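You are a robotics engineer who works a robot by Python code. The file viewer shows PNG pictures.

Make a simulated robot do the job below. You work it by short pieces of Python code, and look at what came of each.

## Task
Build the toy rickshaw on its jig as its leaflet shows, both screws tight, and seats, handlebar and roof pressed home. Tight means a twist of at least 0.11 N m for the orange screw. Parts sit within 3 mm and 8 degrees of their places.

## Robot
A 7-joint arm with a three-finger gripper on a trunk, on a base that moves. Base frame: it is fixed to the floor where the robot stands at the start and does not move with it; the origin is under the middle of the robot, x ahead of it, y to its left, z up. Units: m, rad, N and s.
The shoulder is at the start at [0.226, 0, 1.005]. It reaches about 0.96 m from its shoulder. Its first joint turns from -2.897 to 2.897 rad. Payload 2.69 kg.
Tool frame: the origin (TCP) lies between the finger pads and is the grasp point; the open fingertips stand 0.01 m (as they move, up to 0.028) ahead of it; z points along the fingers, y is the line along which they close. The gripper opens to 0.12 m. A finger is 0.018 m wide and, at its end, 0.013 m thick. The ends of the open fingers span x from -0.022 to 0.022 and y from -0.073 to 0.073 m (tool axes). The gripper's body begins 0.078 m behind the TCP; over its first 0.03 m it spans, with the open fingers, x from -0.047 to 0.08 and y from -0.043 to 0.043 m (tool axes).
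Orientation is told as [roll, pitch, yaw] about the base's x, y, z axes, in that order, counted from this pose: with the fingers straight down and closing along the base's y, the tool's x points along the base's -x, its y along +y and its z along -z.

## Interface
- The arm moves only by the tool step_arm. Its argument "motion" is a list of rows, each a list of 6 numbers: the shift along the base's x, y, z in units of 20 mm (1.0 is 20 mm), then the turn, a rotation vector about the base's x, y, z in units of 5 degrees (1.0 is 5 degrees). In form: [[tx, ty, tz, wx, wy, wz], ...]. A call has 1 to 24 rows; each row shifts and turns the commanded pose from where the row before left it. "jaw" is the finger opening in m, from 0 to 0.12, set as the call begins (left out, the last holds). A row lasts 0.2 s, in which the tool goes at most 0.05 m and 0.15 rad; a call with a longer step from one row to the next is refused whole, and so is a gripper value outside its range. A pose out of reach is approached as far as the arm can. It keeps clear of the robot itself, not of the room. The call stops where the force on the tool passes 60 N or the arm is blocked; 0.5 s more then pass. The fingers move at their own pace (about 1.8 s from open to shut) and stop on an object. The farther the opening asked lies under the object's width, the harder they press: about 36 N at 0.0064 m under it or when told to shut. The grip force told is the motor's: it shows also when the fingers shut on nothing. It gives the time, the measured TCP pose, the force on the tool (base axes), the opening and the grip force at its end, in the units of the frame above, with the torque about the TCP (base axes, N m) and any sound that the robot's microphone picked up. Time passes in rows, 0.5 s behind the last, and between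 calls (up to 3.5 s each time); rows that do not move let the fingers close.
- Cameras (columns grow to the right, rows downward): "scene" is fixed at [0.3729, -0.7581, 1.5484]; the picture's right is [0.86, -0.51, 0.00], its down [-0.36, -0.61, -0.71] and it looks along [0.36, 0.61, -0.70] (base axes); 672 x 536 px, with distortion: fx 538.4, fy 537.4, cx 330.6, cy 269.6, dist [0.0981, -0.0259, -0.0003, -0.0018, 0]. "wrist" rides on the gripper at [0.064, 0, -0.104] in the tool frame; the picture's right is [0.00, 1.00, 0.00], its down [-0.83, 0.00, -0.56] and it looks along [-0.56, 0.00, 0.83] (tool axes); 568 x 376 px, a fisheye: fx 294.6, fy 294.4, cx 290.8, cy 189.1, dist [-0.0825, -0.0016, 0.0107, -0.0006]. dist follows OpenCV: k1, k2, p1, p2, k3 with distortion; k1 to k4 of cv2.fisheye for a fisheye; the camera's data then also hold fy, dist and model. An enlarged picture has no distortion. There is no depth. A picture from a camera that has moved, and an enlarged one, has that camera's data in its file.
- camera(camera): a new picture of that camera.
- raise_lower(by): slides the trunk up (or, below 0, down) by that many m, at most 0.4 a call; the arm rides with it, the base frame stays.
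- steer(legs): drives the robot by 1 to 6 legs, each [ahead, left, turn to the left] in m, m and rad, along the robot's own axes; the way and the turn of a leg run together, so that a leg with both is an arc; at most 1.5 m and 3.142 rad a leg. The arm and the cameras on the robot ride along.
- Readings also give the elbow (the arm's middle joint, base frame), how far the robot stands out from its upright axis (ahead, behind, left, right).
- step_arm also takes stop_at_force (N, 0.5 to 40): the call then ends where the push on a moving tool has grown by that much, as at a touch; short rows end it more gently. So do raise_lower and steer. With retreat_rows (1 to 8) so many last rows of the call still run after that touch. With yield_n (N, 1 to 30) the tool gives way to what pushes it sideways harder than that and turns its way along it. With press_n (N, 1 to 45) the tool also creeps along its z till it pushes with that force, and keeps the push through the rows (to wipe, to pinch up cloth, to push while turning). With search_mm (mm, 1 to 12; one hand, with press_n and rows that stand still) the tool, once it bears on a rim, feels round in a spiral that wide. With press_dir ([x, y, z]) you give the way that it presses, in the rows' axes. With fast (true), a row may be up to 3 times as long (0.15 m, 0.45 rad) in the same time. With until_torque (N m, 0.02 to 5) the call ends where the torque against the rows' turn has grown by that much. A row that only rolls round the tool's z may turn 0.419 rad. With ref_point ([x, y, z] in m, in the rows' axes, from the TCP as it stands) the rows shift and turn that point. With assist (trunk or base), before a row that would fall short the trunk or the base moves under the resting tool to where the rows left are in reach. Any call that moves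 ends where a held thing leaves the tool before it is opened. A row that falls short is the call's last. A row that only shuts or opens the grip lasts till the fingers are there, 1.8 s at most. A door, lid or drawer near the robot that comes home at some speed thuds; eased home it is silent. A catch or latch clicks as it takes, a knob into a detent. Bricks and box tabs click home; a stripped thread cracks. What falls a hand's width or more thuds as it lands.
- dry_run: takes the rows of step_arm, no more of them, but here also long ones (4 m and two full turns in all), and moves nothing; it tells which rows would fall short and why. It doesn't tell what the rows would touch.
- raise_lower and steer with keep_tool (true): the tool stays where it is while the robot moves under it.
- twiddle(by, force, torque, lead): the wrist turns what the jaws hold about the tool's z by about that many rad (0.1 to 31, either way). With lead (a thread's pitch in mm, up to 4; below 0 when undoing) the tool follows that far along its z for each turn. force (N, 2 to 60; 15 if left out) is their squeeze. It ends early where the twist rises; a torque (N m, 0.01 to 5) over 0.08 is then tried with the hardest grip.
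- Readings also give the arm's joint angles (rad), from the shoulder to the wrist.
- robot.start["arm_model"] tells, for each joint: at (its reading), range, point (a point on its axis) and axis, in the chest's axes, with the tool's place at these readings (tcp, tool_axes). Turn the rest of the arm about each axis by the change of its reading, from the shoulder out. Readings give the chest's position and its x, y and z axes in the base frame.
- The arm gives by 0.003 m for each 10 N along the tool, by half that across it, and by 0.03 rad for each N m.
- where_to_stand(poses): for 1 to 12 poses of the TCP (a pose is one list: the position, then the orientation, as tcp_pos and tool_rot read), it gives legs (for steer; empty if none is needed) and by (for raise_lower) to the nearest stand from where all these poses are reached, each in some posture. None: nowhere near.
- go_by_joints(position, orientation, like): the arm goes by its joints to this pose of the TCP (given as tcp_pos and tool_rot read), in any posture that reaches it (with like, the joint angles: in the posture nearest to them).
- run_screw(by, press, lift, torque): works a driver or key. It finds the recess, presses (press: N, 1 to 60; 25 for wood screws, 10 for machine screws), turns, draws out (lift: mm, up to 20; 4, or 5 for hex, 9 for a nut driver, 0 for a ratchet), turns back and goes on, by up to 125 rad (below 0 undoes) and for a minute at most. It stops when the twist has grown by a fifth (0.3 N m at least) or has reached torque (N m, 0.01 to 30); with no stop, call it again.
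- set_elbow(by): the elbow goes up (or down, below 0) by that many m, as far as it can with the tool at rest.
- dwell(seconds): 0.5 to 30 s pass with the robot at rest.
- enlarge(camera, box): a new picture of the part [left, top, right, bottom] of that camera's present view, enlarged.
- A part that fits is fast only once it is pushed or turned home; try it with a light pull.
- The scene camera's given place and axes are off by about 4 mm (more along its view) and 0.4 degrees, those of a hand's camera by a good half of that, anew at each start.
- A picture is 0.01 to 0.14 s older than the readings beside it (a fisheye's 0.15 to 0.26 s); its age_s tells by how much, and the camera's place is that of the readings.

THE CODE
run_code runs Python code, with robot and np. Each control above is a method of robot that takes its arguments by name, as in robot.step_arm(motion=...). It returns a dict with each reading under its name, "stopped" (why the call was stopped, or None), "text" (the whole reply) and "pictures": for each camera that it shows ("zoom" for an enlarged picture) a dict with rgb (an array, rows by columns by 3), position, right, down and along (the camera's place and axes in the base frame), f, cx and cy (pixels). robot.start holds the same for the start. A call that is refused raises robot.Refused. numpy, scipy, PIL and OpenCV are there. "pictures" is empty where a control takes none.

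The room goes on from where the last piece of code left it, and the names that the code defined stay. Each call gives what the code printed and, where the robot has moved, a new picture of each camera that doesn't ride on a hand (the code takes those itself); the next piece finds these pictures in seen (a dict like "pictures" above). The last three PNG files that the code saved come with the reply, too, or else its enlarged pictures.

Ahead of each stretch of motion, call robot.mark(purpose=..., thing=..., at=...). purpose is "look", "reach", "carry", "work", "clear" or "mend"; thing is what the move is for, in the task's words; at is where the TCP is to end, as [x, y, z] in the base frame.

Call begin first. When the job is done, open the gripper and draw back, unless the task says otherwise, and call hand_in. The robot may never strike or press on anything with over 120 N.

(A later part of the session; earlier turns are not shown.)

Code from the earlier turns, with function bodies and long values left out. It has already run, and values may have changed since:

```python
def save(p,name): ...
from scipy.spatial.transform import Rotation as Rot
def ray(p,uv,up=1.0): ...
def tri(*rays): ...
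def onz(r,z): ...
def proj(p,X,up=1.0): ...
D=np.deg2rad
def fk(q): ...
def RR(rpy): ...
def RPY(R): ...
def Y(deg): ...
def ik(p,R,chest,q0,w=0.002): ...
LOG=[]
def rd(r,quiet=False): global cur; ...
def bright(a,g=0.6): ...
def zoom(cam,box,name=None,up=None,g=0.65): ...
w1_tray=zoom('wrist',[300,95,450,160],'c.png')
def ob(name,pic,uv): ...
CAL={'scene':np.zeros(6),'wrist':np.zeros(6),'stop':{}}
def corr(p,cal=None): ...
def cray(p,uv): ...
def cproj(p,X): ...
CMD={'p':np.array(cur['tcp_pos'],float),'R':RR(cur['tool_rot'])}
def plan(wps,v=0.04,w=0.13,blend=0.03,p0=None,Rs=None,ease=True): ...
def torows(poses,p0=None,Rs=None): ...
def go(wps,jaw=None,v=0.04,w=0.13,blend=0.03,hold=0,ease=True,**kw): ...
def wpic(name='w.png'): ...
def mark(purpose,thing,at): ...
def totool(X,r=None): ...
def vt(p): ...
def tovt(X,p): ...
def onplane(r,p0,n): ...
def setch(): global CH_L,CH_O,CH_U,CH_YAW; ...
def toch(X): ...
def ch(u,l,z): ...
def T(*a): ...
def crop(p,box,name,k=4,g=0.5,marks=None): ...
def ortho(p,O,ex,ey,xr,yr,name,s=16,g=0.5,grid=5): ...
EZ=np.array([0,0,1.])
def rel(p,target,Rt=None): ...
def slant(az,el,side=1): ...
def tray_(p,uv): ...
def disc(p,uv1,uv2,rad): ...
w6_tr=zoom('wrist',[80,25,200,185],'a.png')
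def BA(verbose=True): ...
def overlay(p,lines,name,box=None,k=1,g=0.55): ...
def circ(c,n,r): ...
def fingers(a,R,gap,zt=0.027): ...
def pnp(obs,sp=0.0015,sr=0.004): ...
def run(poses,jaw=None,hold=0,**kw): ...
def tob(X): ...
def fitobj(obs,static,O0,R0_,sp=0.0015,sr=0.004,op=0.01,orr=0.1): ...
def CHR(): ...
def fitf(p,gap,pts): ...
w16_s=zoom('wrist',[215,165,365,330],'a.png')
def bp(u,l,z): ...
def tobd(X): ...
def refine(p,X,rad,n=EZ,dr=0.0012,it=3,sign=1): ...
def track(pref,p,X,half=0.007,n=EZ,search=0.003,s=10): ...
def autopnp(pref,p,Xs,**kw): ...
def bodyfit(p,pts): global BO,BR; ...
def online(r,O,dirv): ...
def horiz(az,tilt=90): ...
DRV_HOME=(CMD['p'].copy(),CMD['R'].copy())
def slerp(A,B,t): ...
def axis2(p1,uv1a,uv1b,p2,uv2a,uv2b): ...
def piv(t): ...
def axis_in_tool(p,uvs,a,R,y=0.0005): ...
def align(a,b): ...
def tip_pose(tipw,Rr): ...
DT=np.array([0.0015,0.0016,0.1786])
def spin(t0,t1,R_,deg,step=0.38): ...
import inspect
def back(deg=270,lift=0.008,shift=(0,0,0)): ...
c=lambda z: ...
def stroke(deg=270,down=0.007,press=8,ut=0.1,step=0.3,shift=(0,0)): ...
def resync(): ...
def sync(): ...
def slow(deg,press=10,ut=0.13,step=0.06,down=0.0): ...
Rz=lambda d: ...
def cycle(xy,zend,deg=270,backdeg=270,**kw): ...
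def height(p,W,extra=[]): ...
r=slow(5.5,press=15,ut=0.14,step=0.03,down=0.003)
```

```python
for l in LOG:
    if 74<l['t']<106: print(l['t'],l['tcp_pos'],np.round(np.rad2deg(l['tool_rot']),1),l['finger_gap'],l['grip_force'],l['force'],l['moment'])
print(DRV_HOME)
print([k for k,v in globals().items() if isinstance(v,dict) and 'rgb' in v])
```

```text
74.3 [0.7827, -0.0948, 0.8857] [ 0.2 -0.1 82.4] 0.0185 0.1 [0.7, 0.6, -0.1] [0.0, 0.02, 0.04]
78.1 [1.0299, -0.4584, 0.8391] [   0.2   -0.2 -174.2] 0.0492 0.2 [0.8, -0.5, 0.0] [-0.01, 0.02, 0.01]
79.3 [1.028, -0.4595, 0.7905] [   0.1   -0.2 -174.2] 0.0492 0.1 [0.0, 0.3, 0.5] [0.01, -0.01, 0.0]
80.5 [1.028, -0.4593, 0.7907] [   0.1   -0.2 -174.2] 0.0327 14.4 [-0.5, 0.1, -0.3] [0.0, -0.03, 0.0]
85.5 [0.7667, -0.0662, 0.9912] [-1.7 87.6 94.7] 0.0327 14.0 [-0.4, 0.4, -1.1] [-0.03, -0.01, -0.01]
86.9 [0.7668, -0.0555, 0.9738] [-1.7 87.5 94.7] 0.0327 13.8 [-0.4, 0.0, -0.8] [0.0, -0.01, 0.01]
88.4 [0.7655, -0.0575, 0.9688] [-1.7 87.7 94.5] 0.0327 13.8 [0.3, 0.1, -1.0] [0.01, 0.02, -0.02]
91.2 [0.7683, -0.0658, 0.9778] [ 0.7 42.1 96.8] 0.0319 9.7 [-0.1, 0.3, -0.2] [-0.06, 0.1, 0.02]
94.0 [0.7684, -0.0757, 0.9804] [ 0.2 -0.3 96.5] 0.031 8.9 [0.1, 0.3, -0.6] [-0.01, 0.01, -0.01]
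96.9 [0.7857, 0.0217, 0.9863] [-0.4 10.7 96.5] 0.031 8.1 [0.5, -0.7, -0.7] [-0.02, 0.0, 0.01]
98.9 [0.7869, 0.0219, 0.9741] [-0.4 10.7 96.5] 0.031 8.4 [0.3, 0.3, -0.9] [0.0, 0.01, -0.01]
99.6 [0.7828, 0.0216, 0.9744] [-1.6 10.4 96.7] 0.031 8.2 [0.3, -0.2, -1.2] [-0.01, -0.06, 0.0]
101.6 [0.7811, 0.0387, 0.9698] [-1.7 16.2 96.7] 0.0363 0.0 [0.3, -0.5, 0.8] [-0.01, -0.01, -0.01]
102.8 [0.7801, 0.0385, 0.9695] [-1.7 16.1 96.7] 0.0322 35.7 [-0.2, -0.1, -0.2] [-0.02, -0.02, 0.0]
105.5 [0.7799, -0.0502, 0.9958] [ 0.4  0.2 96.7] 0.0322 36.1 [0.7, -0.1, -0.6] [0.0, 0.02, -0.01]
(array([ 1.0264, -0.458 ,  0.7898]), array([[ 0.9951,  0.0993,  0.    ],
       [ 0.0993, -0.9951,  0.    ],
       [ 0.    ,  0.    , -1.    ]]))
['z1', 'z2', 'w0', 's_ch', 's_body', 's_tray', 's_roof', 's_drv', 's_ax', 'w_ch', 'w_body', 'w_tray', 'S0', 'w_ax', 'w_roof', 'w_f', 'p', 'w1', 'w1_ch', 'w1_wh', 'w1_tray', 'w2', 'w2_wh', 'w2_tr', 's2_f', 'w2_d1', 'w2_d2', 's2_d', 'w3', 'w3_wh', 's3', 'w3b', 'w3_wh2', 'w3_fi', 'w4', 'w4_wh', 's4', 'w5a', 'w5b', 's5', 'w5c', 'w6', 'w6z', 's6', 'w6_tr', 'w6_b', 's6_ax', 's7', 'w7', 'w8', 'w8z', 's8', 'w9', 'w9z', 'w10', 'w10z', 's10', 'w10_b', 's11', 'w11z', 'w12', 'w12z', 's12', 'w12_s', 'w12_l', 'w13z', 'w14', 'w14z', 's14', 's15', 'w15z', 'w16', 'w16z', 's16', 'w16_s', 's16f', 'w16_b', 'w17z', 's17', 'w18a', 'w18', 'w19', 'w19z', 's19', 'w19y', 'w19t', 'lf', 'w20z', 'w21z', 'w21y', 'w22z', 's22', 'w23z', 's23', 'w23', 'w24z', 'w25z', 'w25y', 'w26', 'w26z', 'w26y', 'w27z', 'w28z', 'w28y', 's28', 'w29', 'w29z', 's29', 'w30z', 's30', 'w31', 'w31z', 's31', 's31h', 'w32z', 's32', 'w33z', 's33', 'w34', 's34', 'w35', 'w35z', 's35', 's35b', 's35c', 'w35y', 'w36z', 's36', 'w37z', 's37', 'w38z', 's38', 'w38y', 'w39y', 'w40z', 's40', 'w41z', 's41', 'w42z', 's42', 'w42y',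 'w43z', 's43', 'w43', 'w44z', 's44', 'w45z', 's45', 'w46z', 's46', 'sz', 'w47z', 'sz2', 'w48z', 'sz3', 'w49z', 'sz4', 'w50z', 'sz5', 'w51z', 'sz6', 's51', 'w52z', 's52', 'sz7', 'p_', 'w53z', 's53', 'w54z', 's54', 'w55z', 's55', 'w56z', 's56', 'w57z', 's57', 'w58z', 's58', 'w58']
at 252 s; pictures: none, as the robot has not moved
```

```python
resync();print(CMD['p'])
R_=CMD['R'].copy();t0=CMD['p']+R_@DT
ed=np.array([np.cos(D(5.6)),np.sin(D(5.6)),0])
def tiltd(a): Rv=Y(185.6);return Rot.from_rotvec(-Rv[:,1]*D(a)).as_matrix()@Rv
print(tiltd(25)[:,2])
TD=np.array([0.850,-0.4761,0.761])
R1=Rz(9)@R_;R2=Rz(11)@R_
pre=[tip_pose(t0+[0,0,0.005],R1),tip_pose(t0+[0,0,0.015],R2)]
wps=[tip_pose(np.array([t0[0],t0[1],0.875]),Y(20)),tip_pose(np.array([0.83,-0.28,0.885]),Y(100)),tip_pose(TD+[0.012,0.01,0.075],Rz(-10)@tiltd(22)),tip_pose(TD+[0,0,0.008],tiltd(25))+(0.03,)]
poses=pre+plan(wps,v=0.045,w=0.147,blend=0.03,p0=pre[-1][0],Rs=pre[-1][1],ease=False)
print(len(poses))
for p_,R in poses: print(np.round(p_,3),np.round(p_+R@DT,3),np.round(tobd(p_+R@DT)),np.round(np.rad2deg(RPY(R))))
print(robot.dry_run(motion=torows(poses[1::2]+[DRV_HOME]))['text'])
```

```text
[ 0.7817 -0.1022  0.9779]
[-0.4206 -0.0412 -0.9063]
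27
[ 0.782 -0.102  0.983] [ 0.782 -0.101  0.804] [-1.  0.  2.] [-0. -1. -7.]
[ 0.782 -0.102  0.993] [ 0.782 -0.101  0.814] [-1.  0. 12.] [-0. -1. -5.]
[ 0.783 -0.102  1.012] [ 0.782 -0.101  0.834] [-1.  0. 32.] [-0. -0.  3.]
[ 0.783 -0.102  1.032] [ 0.782 -0.101  0.853] [-1.  0. 51.] [-0. -0. 11.]
[ 0.785 -0.105  1.049] [ 0.783 -0.104  0.87 ] [ 1.  1. 68.] [-0. -0. 19.]
[ 0.789 -0.118  1.055] [ 0.786 -0.117  0.876] [15.  3. 74.] [ 0.  0. 27.]
[ 0.793 -0.136  1.056] [ 0.791 -0.136  0.877] [34.  6. 75.] [ 0.  0. 35.]
[ 0.798 -0.154  1.057] [ 0.796 -0.154  0.878] [52.  9. 76.] [ 0.  0. 44.]
[ 0.803 -0.172  1.058] [ 0.801 -0.172  0.879] [71. 12. 77.] [ 0.  0. 52.]
[ 0.808 -0.19   1.059] [ 0.806 -0.19   0.88 ] [90. 15. 78.] [ 0.  0. 60.]
[ 0.812 -0.208  1.06 ] [ 0.81  -0.208  0.881] [108.  18.  79.] [ 0.  0. 68.]
[ 0.817 -0.226  1.061] [ 0.815 -0.227  0.882] [127.  21.  80.] [ 0.  0. 76.]
[ 0.822 -0.244  1.062] [ 0.82  -0.245  0.883] [146.  24.  81.] [ 0.  0. 84.]
[ 0.827 -0.261  1.063] [ 0.825 -0.263  0.884] [164.  27.  82.] [ 0.  0. 92.]
[ 0.833 -0.28   1.062] [ 0.831 -0.281  0.883] [183.  31.  81.] [  0.  -0. 100.]
[ 0.842 -0.299  1.057] [ 0.834 -0.296  0.878] [198.  33.  76.] [  1.  -2. 108.]
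[ 0.852 -0.319  1.05 ] [ 0.838 -0.312  0.872] [214.  35.  70.] [  3.  -4. 116.]
[ 0.862 -0.339  1.044] [ 0.841 -0.33   0.867] [232.  37.  65.] [  3.  -7. 124.]
[ 0.872 -0.359  1.038] [ 0.844 -0.348  0.862] [250.  38.  60.] [  4.  -9. 131.]
[ 0.882 -0.379  1.031] [ 0.847 -0.367  0.857] [269.  39.  54.] [  4. -12. 139.]
[ 0.892 -0.399  1.025] [ 0.85  -0.387  0.852] [290.  40.  50.] [  4. -14. 147.]
[ 0.902 -0.419  1.018] [ 0.853 -0.408  0.847] [311.  40.  45.] [  3. -16. 155.]
[ 0.912 -0.439  1.012] [ 0.856 -0.43   0.843] [333.  41.  41.] [  2. -19. 163.]
[ 0.922 -0.458  1.005] [ 0.86  -0.453  0.838] [356.  43.  36.] [  1. -21. 171.]
[ 0.926 -0.468  0.989] [ 0.859 -0.467  0.823] [370.  41.  21.] [  0. -23. 177.]
[ 0.925 -0.468  0.96 ] [ 0.855 -0.472  0.796] [375.  36.  -6.] [   0.  -24. -179.]
[ 0.924 -0.467  0.932] [ 0.85  -0.476  0.769] [379.  31. -33.] [   0.  -25. -174.]
every row is in reach
at 252 s; pictures: scene
```

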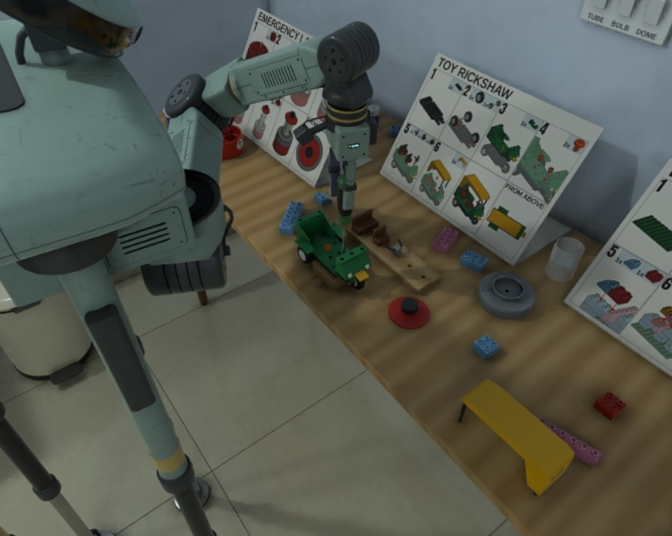

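```python
DRV_END=np.array([1.033,-0.4574,0.7905])
mark('carry','screwdriver',DRV_END)
r=run(poses[:24])
if not r['stopped']:
    CMD['p'][2]=cur['tcp_pos'][2]
    r=go([tip_pose(TD+[0.006,0.002,0.05],Rz(-5)@tiltd(24)),tip_pose(TD+[0,0,0.006],tiltd(25))],v=0.025,jaw=0.030,hold=2)
print('meas tip',np.array(cur['tcp_pos'])+RR(cur['tool_rot'])@DT)
w59=wpic('a.png'); s59=zoom('scene',[440,230,672,450],'b.png')
```

```text
Traceback (most recent call last):
  File "code112", line 3, in <module>
    r=run(poses[:24])
  File "code38", line 9, in run
    r=rd(robot.step_arm(motion=torows(chk),**a))
         ~~~~~~~~~~~~~~^^^^^^^^^^^^^^^^^^^^^^^^
Refused: row 1 steps farther than a row can; nothing moved
at 252 s; pictures: scene
```

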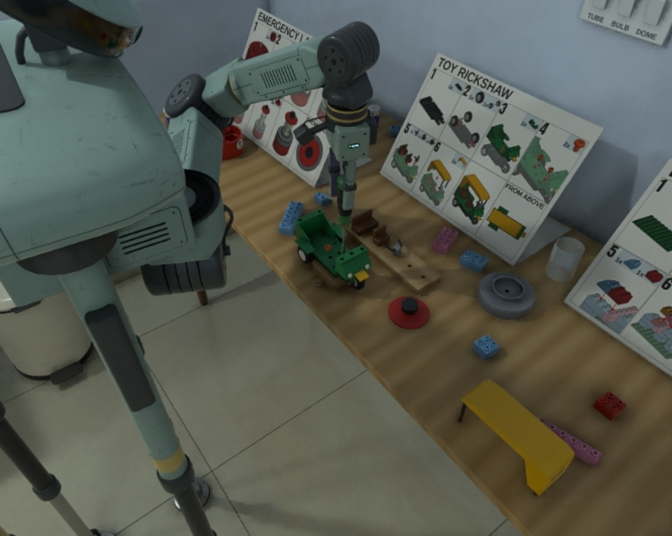

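```python
poses[0]=tip_pose(t0+[0,0,0.005],Rz(8)@R_)
r=run(poses[:24])
if not r['stopped']:
    CMD['p'][2]=cur['tcp_pos'][2]
    r=go([tip_pose(TD+[0.006,0.002,0.05],Rz(-5)@tiltd(24)),tip_pose(TD+[0,0,0.006],tiltd(25))],v=0.025,jaw=0.030,hold=2)
print('meas tip',np.array(cur['tcp_pos'])+RR(cur['tool_rot'])@DT)
w59=wpic('a.png'); s59=zoom('scene',[440,230,672,450],'b.png')
```

```text
t 257.1 p [0.9244, -0.4584, 1.0022] rot [  1.15 -20.63 170.91] F [-0.1, 0.3, -0.3] M [0.0, 0.0, 0.02] gap 0.0322 grip 36.1 q [-0.042, 2.0, 1.614, 1.086, 0.853, 1.925, -0.993] stop: None ["joints allow a turn about the tool's z of: [4.014, -2.094]"]
   meas-cmd mm [ 2.7 -0.3 -3.2] deg [-0.31 -0.21  0.05]
t 258.7 p [0.9255, -0.4673, 0.9323] rot [   0.11  -24.35 -174.52] F [0.4, -0.4, -1.5] M [-0.03, -0.04, 0.01] gap 0.0322 grip 8.5 q [-0.082, 1.904, 1.669, 1.164, 0.827, 1.772, -1.22] stop: None ['mean force: [-0.26, -0.08, -0.98]', "joints allow a turn about the tool's z of: [4.363, -1.92]"]
   meas-cmd mm [ 1.9 -0.   2.8] deg [-0.04 -0.66 -0.08]
meas tip [ 0.8537 -0.4761  0.769 ]
at 259 s; pictures: scene, a.png, b.png
```

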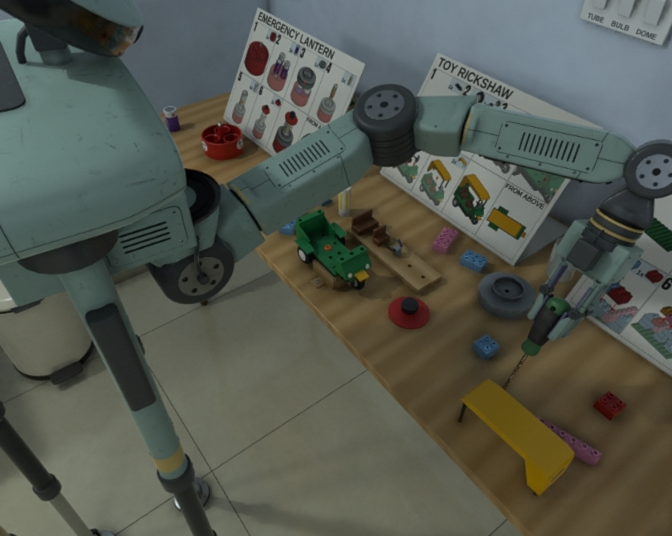

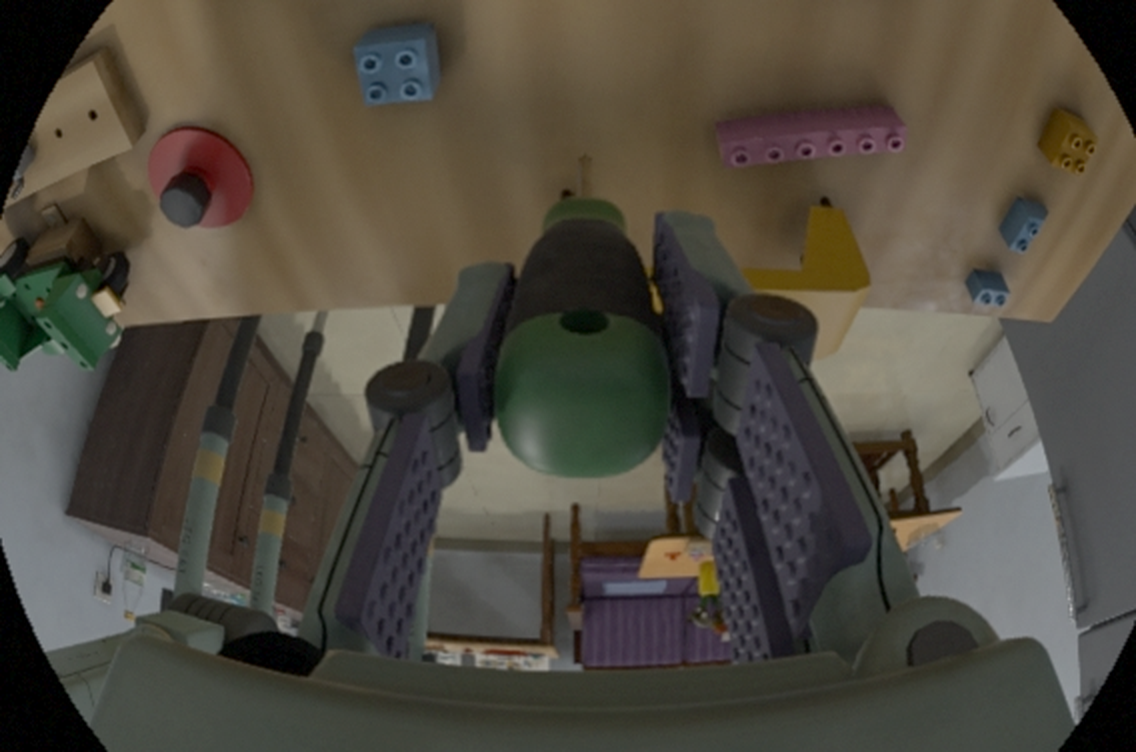

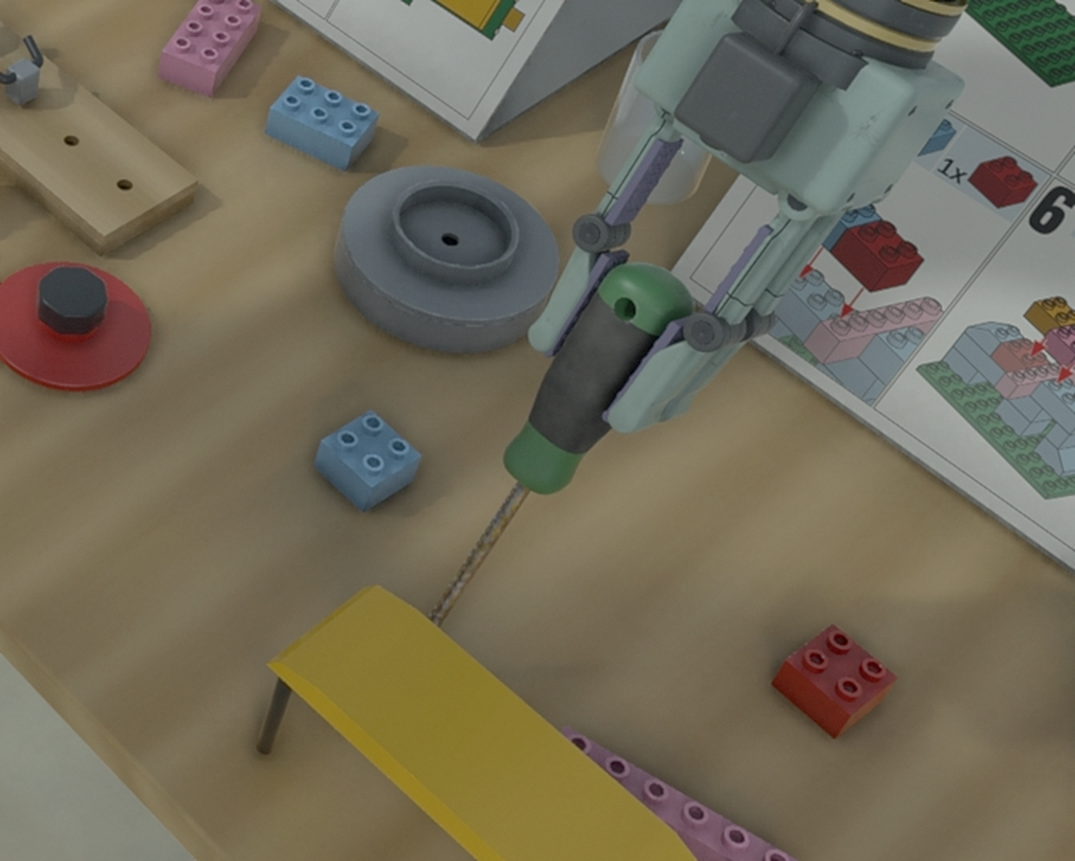

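```python
PP=np.array([0.0,0.0,0.005]);Lp=0.1736
def lay(th,tl,drag):
    Rr=tiltd(tl);tipw=TD+ed*drag
    pin=tipw+ed*Lp*np.sin(D(th))+EZ*Lp*np.cos(D(th))
    return (pin-Rr@PP-Rr[:,1]*DT[1]-[0.001,0,0.002],Rr)
ths=np.linspace(25,60,10)
arc1=[lay(t,25*(84-t)/59,0.010*(t-25)/35) for t in ths]
print(np.round(torows(arc1),2))
r=run(arc1,hold=0)
w60=wpic('a.png'); s60=zoom('scene',[440,230,672,450],'b.png')
```

```text
[[ 0.02  0.01 -0.43 -0.   -0.   -0.  ]
 [ 0.57  0.06 -0.26  0.03 -0.33 -0.  ]
 [ 0.55  0.05 -0.3   0.03 -0.33 -0.  ]
 [ 0.53  0.05 -0.33  0.03 -0.33  0.  ]
 [ 0.51  0.05 -0.37  0.03 -0.33  0.  ]
 [ 0.48  0.05 -0.4   0.03 -0.33 -0.  ]
 [ 0.45  0.04 -0.42  0.03 -0.33 -0.  ]
 [ 0.42  0.04 -0.45  0.03 -0.33  0.  ]
 [ 0.39  0.04 -0.48  0.03 -0.33  0.  ]
 [ 0.36  0.04 -0.5   0.03 -0.33  0.  ]]
t 261.2 p [1.0096, -0.4596, 0.8507] rot [   0.11   -9.74 -174.69] F [-0.9, 0.5, -0.3] M [0.02, -0.02, 0.02] gap 0.0322 grip 8.4 q [-0.049, 1.843, 1.787, 1.094, 1.077, 1.587, -1.098] stop: None ["joints allow a turn about the tool's z of: [4.014, -2.094]"]
   meas-cmd mm [ 0.3 -0.8 -0. ] deg [-0.07 -0.44 -0.28]
at 261 s; pictures: scene, a.png, b.png
```

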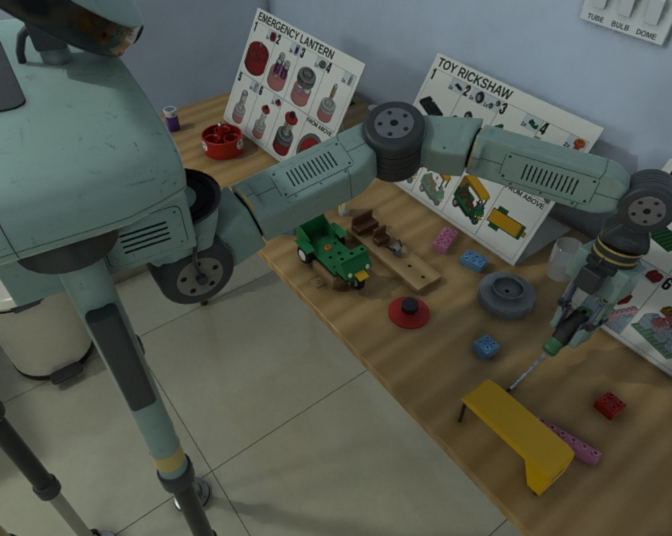

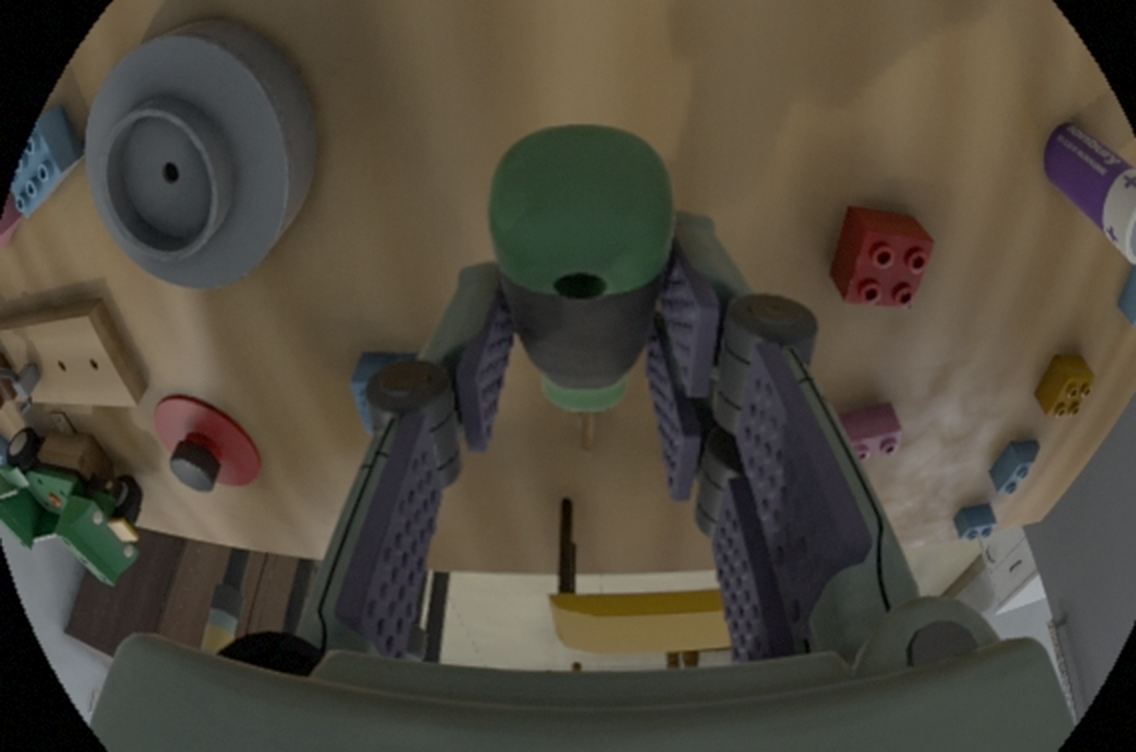

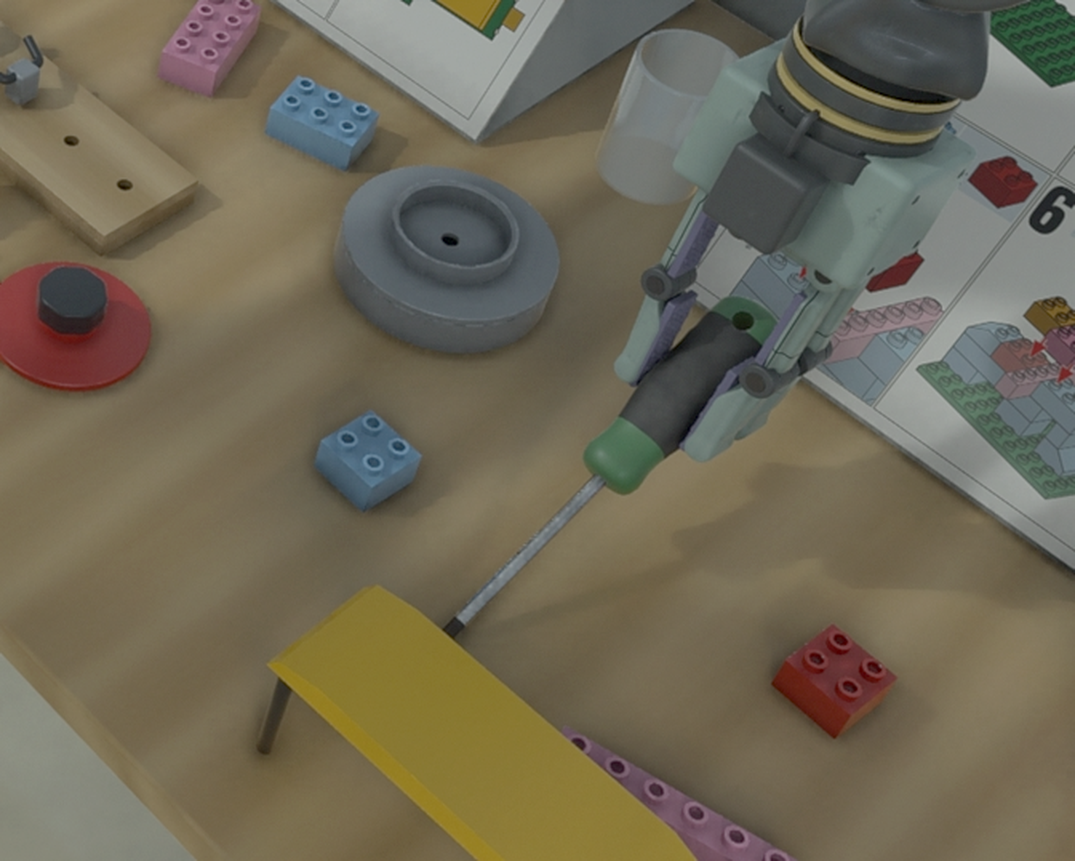

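```python
ths=[63,67,71,75,78.5,80.3,81]
arc2=[lay(t,10.17*(81-t)/21,0.010) for t in ths]
print(arc2[-1][0])
r=run(arc2)
mark('clear','screwdriver',CMD['p'])
r=run([(CMD['p'],CMD['R'])],jaw=0.046)
w61=wpic('a.png'); s61=zoom('scene',[440,230,672,450],'b.png')
```

```text
[ 1.0294 -0.4568  0.7912]
t 262.8 p [1.0316, -0.4569, 0.7944] rot [   0.      0.86 -174.47] F [1.0, 1.2, 0.9] M [0.02, -0.03, -0.06] gap 0.0322 grip 8.2 q [-0.075, 1.82, 1.868, 1.223, 1.243, 1.382, -1.178] stop: None ["joints allow a turn about the tool's z of: [4.189, -1.92]"]
   meas-cmd mm [ 2.2 -0.1  3.2] deg [ 0.08 -0.86 -0.07]
t 263.6 p [1.0319, -0.457, 0.7925] rot [   0.46    0.46 -174.52] F [0.1, 0.8, -0.1] M [-0.01, -0.06, 0.03] gap 0.0464 grip 0.0 q [-0.079, 1.817, 1.864, 1.223, 1.239, 1.379, -1.175] stop: None ['mean force: [0.32, 0.28, 0.78]', "joints allow a turn about the tool's z of: [4.189, -1.92]"]
   meas-cmd mm [ 2.5 -0.2  1.3] deg [-0.41 -0.5  -0.12]
at 264 s; pictures: scene, a.png, b.png
```

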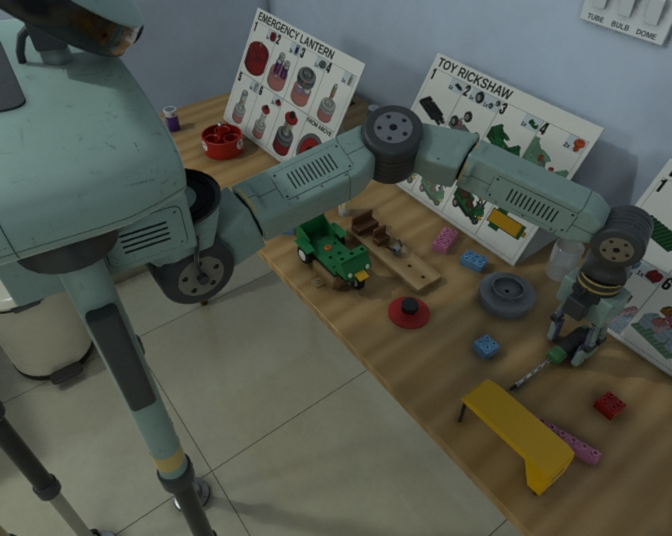

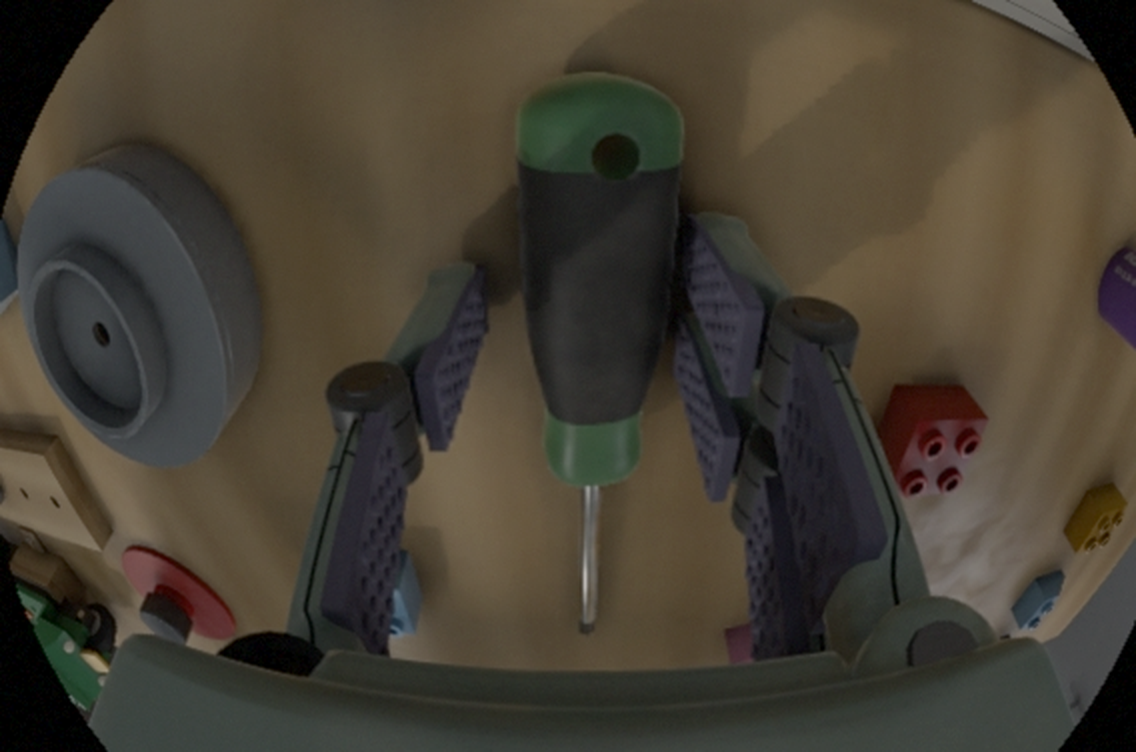

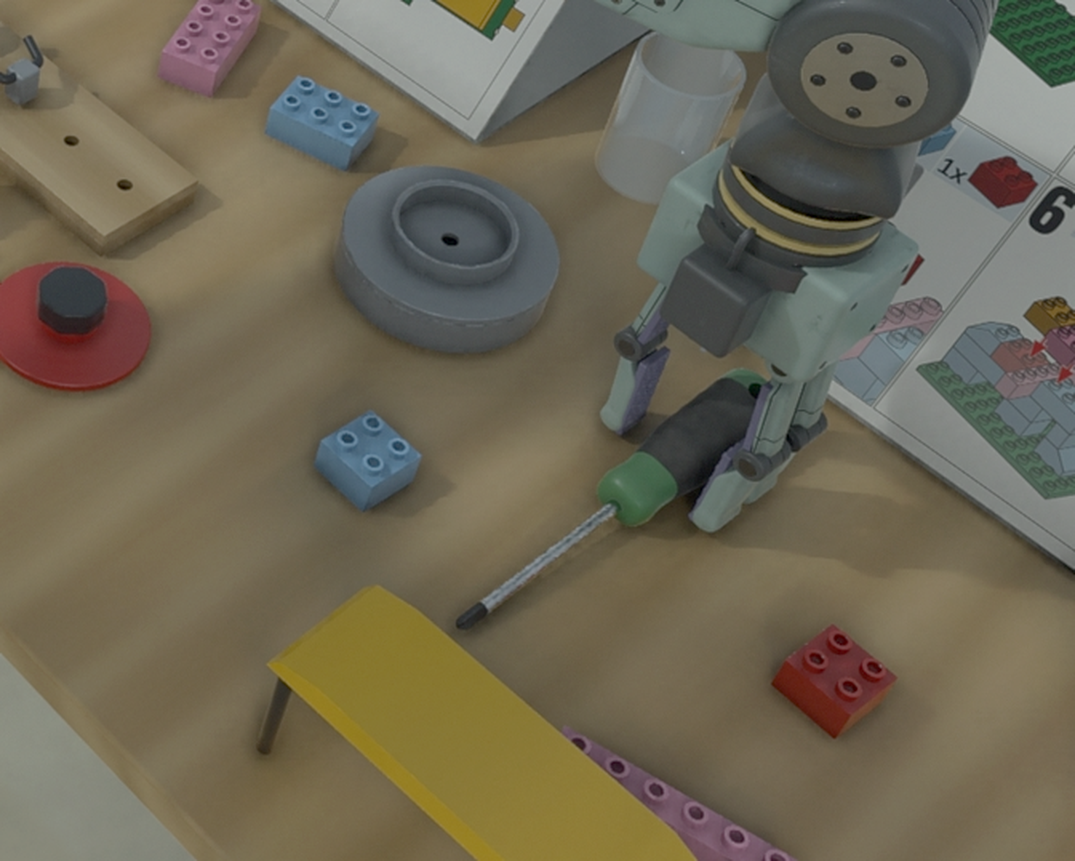

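```python
w61=wpic('a.png')
s_t=zoom('scene',[345,200,415,262],'b.png',g=0.5)
lf5=zoom('scene',[380,115,450,205],'c.png',g=0.7)
```

```text
at 264 s; pictures: a.png, b.png, c.png
```

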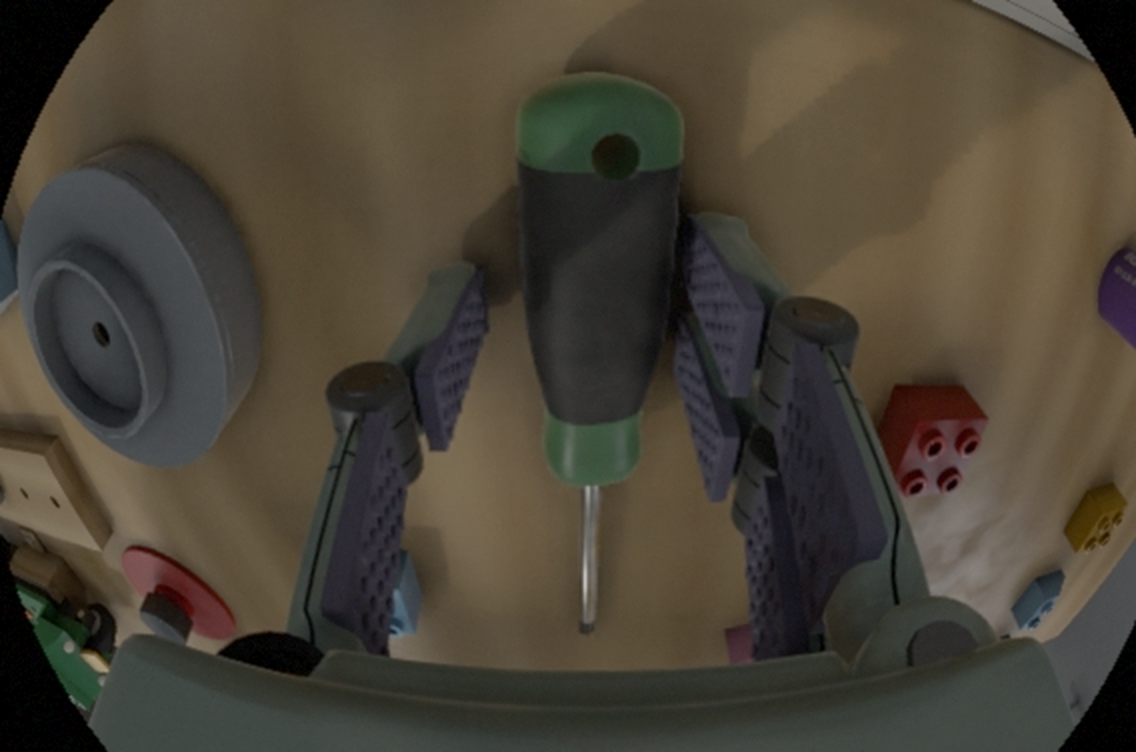

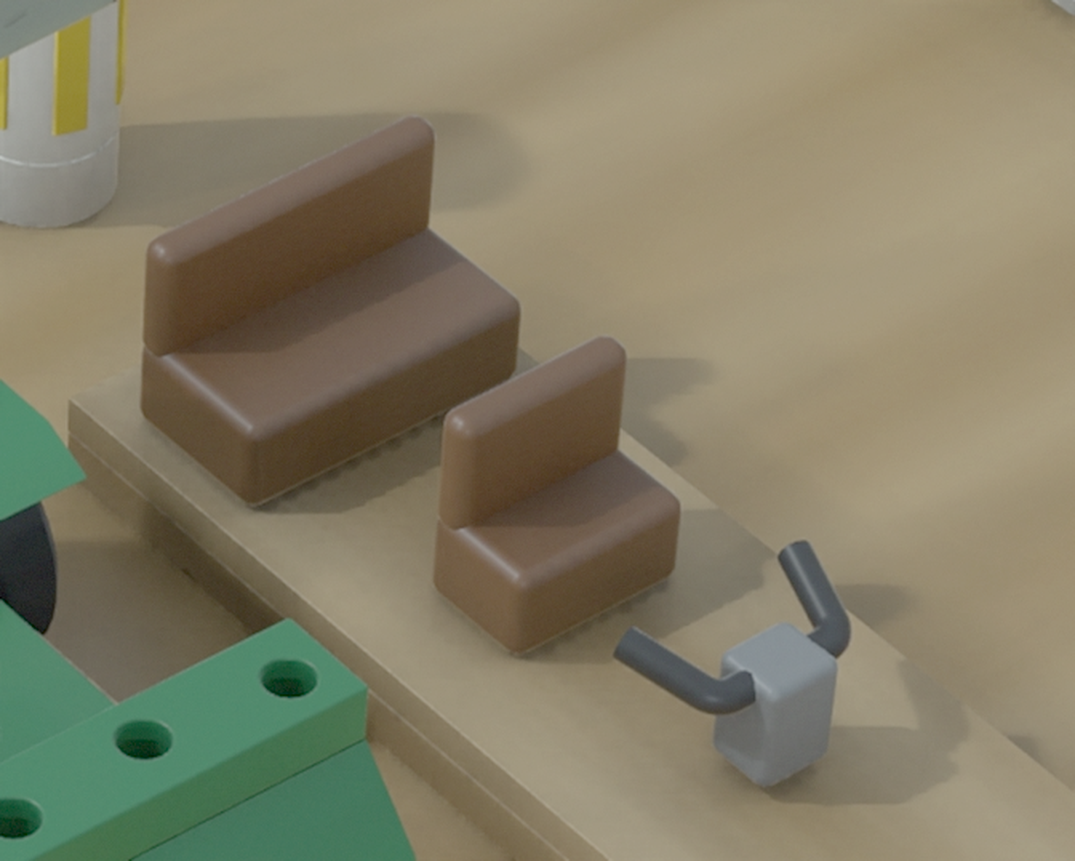

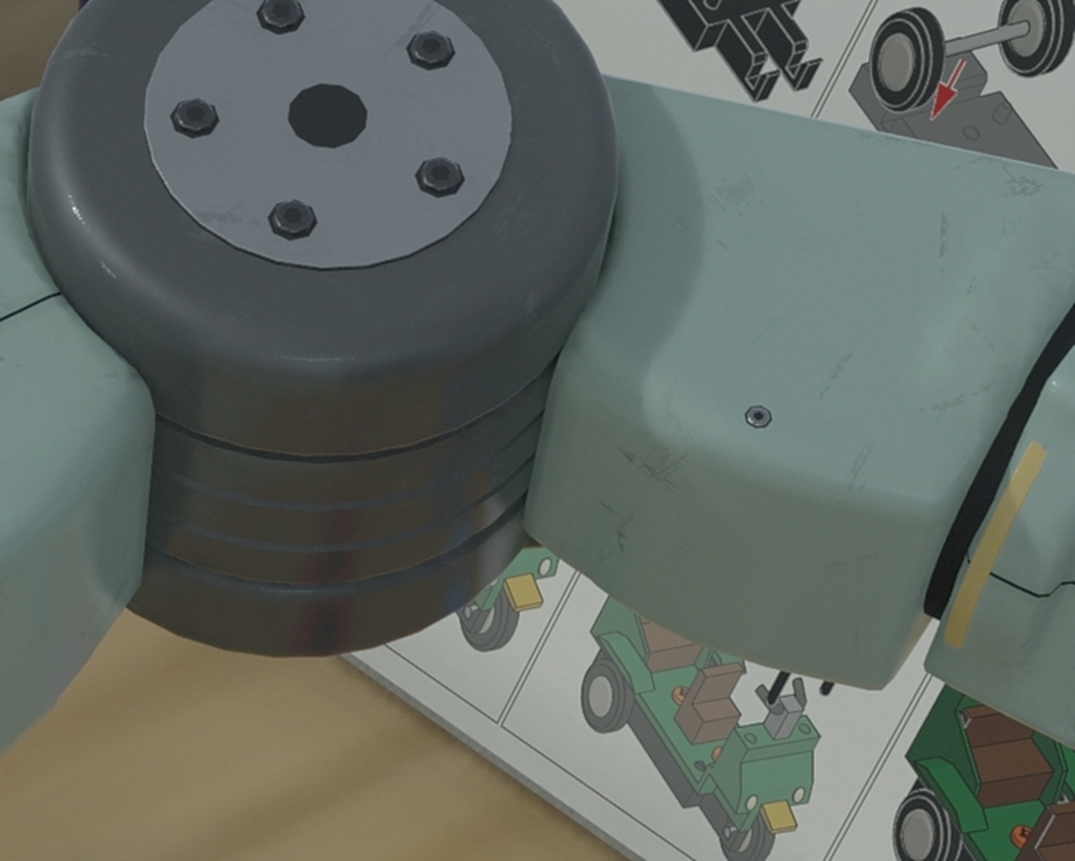

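```python
overlay(w6_tr,[],'a.png',g=0.45);overlay(w16_s,[],'b.png',g=0.45);overlay(w1_tray,[],'c.png',g=0.45)
for n in ['w_tray','w1_tray','w2_tr','w6_tr','w6_b','w12_s','w16_s','w19t','w26z','w26y','w20z','w21z']:
    p_=globals()[n];print(n,np.round(p_['position'],3),np.round(p_['along'],2),round(p_['f']),p_['log'] in CAL['stop'],np.round(cproj(p_,np.array([ch(29.5,120.2,0.79),ch(-15,120.2,0.79),ch(-70,120.2,0.79)]))).tolist())
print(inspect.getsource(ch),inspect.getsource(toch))
```

```text
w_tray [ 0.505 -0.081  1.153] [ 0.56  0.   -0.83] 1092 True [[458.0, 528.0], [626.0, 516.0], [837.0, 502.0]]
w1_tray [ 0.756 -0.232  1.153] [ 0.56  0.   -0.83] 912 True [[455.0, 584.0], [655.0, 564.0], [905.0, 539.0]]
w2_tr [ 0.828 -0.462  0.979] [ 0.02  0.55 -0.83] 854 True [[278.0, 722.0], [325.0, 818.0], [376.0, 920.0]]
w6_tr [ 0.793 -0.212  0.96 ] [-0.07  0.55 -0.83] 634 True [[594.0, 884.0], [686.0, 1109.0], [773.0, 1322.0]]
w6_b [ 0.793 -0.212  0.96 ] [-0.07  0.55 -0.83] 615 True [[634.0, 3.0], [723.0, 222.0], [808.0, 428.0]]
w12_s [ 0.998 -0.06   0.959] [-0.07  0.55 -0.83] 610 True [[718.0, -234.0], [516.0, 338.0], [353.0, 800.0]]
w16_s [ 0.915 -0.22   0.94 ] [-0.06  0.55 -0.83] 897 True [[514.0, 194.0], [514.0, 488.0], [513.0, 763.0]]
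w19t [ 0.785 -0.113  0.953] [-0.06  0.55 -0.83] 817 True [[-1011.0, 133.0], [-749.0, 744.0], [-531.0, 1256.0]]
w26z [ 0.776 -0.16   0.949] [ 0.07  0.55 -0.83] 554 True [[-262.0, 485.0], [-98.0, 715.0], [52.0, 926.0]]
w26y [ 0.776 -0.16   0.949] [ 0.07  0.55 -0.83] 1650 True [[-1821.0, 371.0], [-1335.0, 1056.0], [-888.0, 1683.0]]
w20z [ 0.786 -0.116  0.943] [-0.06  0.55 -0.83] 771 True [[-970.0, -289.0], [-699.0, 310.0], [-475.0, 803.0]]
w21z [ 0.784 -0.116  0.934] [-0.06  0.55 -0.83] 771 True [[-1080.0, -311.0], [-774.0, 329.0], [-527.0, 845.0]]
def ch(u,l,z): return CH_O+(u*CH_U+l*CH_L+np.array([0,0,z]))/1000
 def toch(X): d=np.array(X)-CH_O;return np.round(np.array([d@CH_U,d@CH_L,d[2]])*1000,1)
at 264 s; pictures: a.png, b.png, c.png
```

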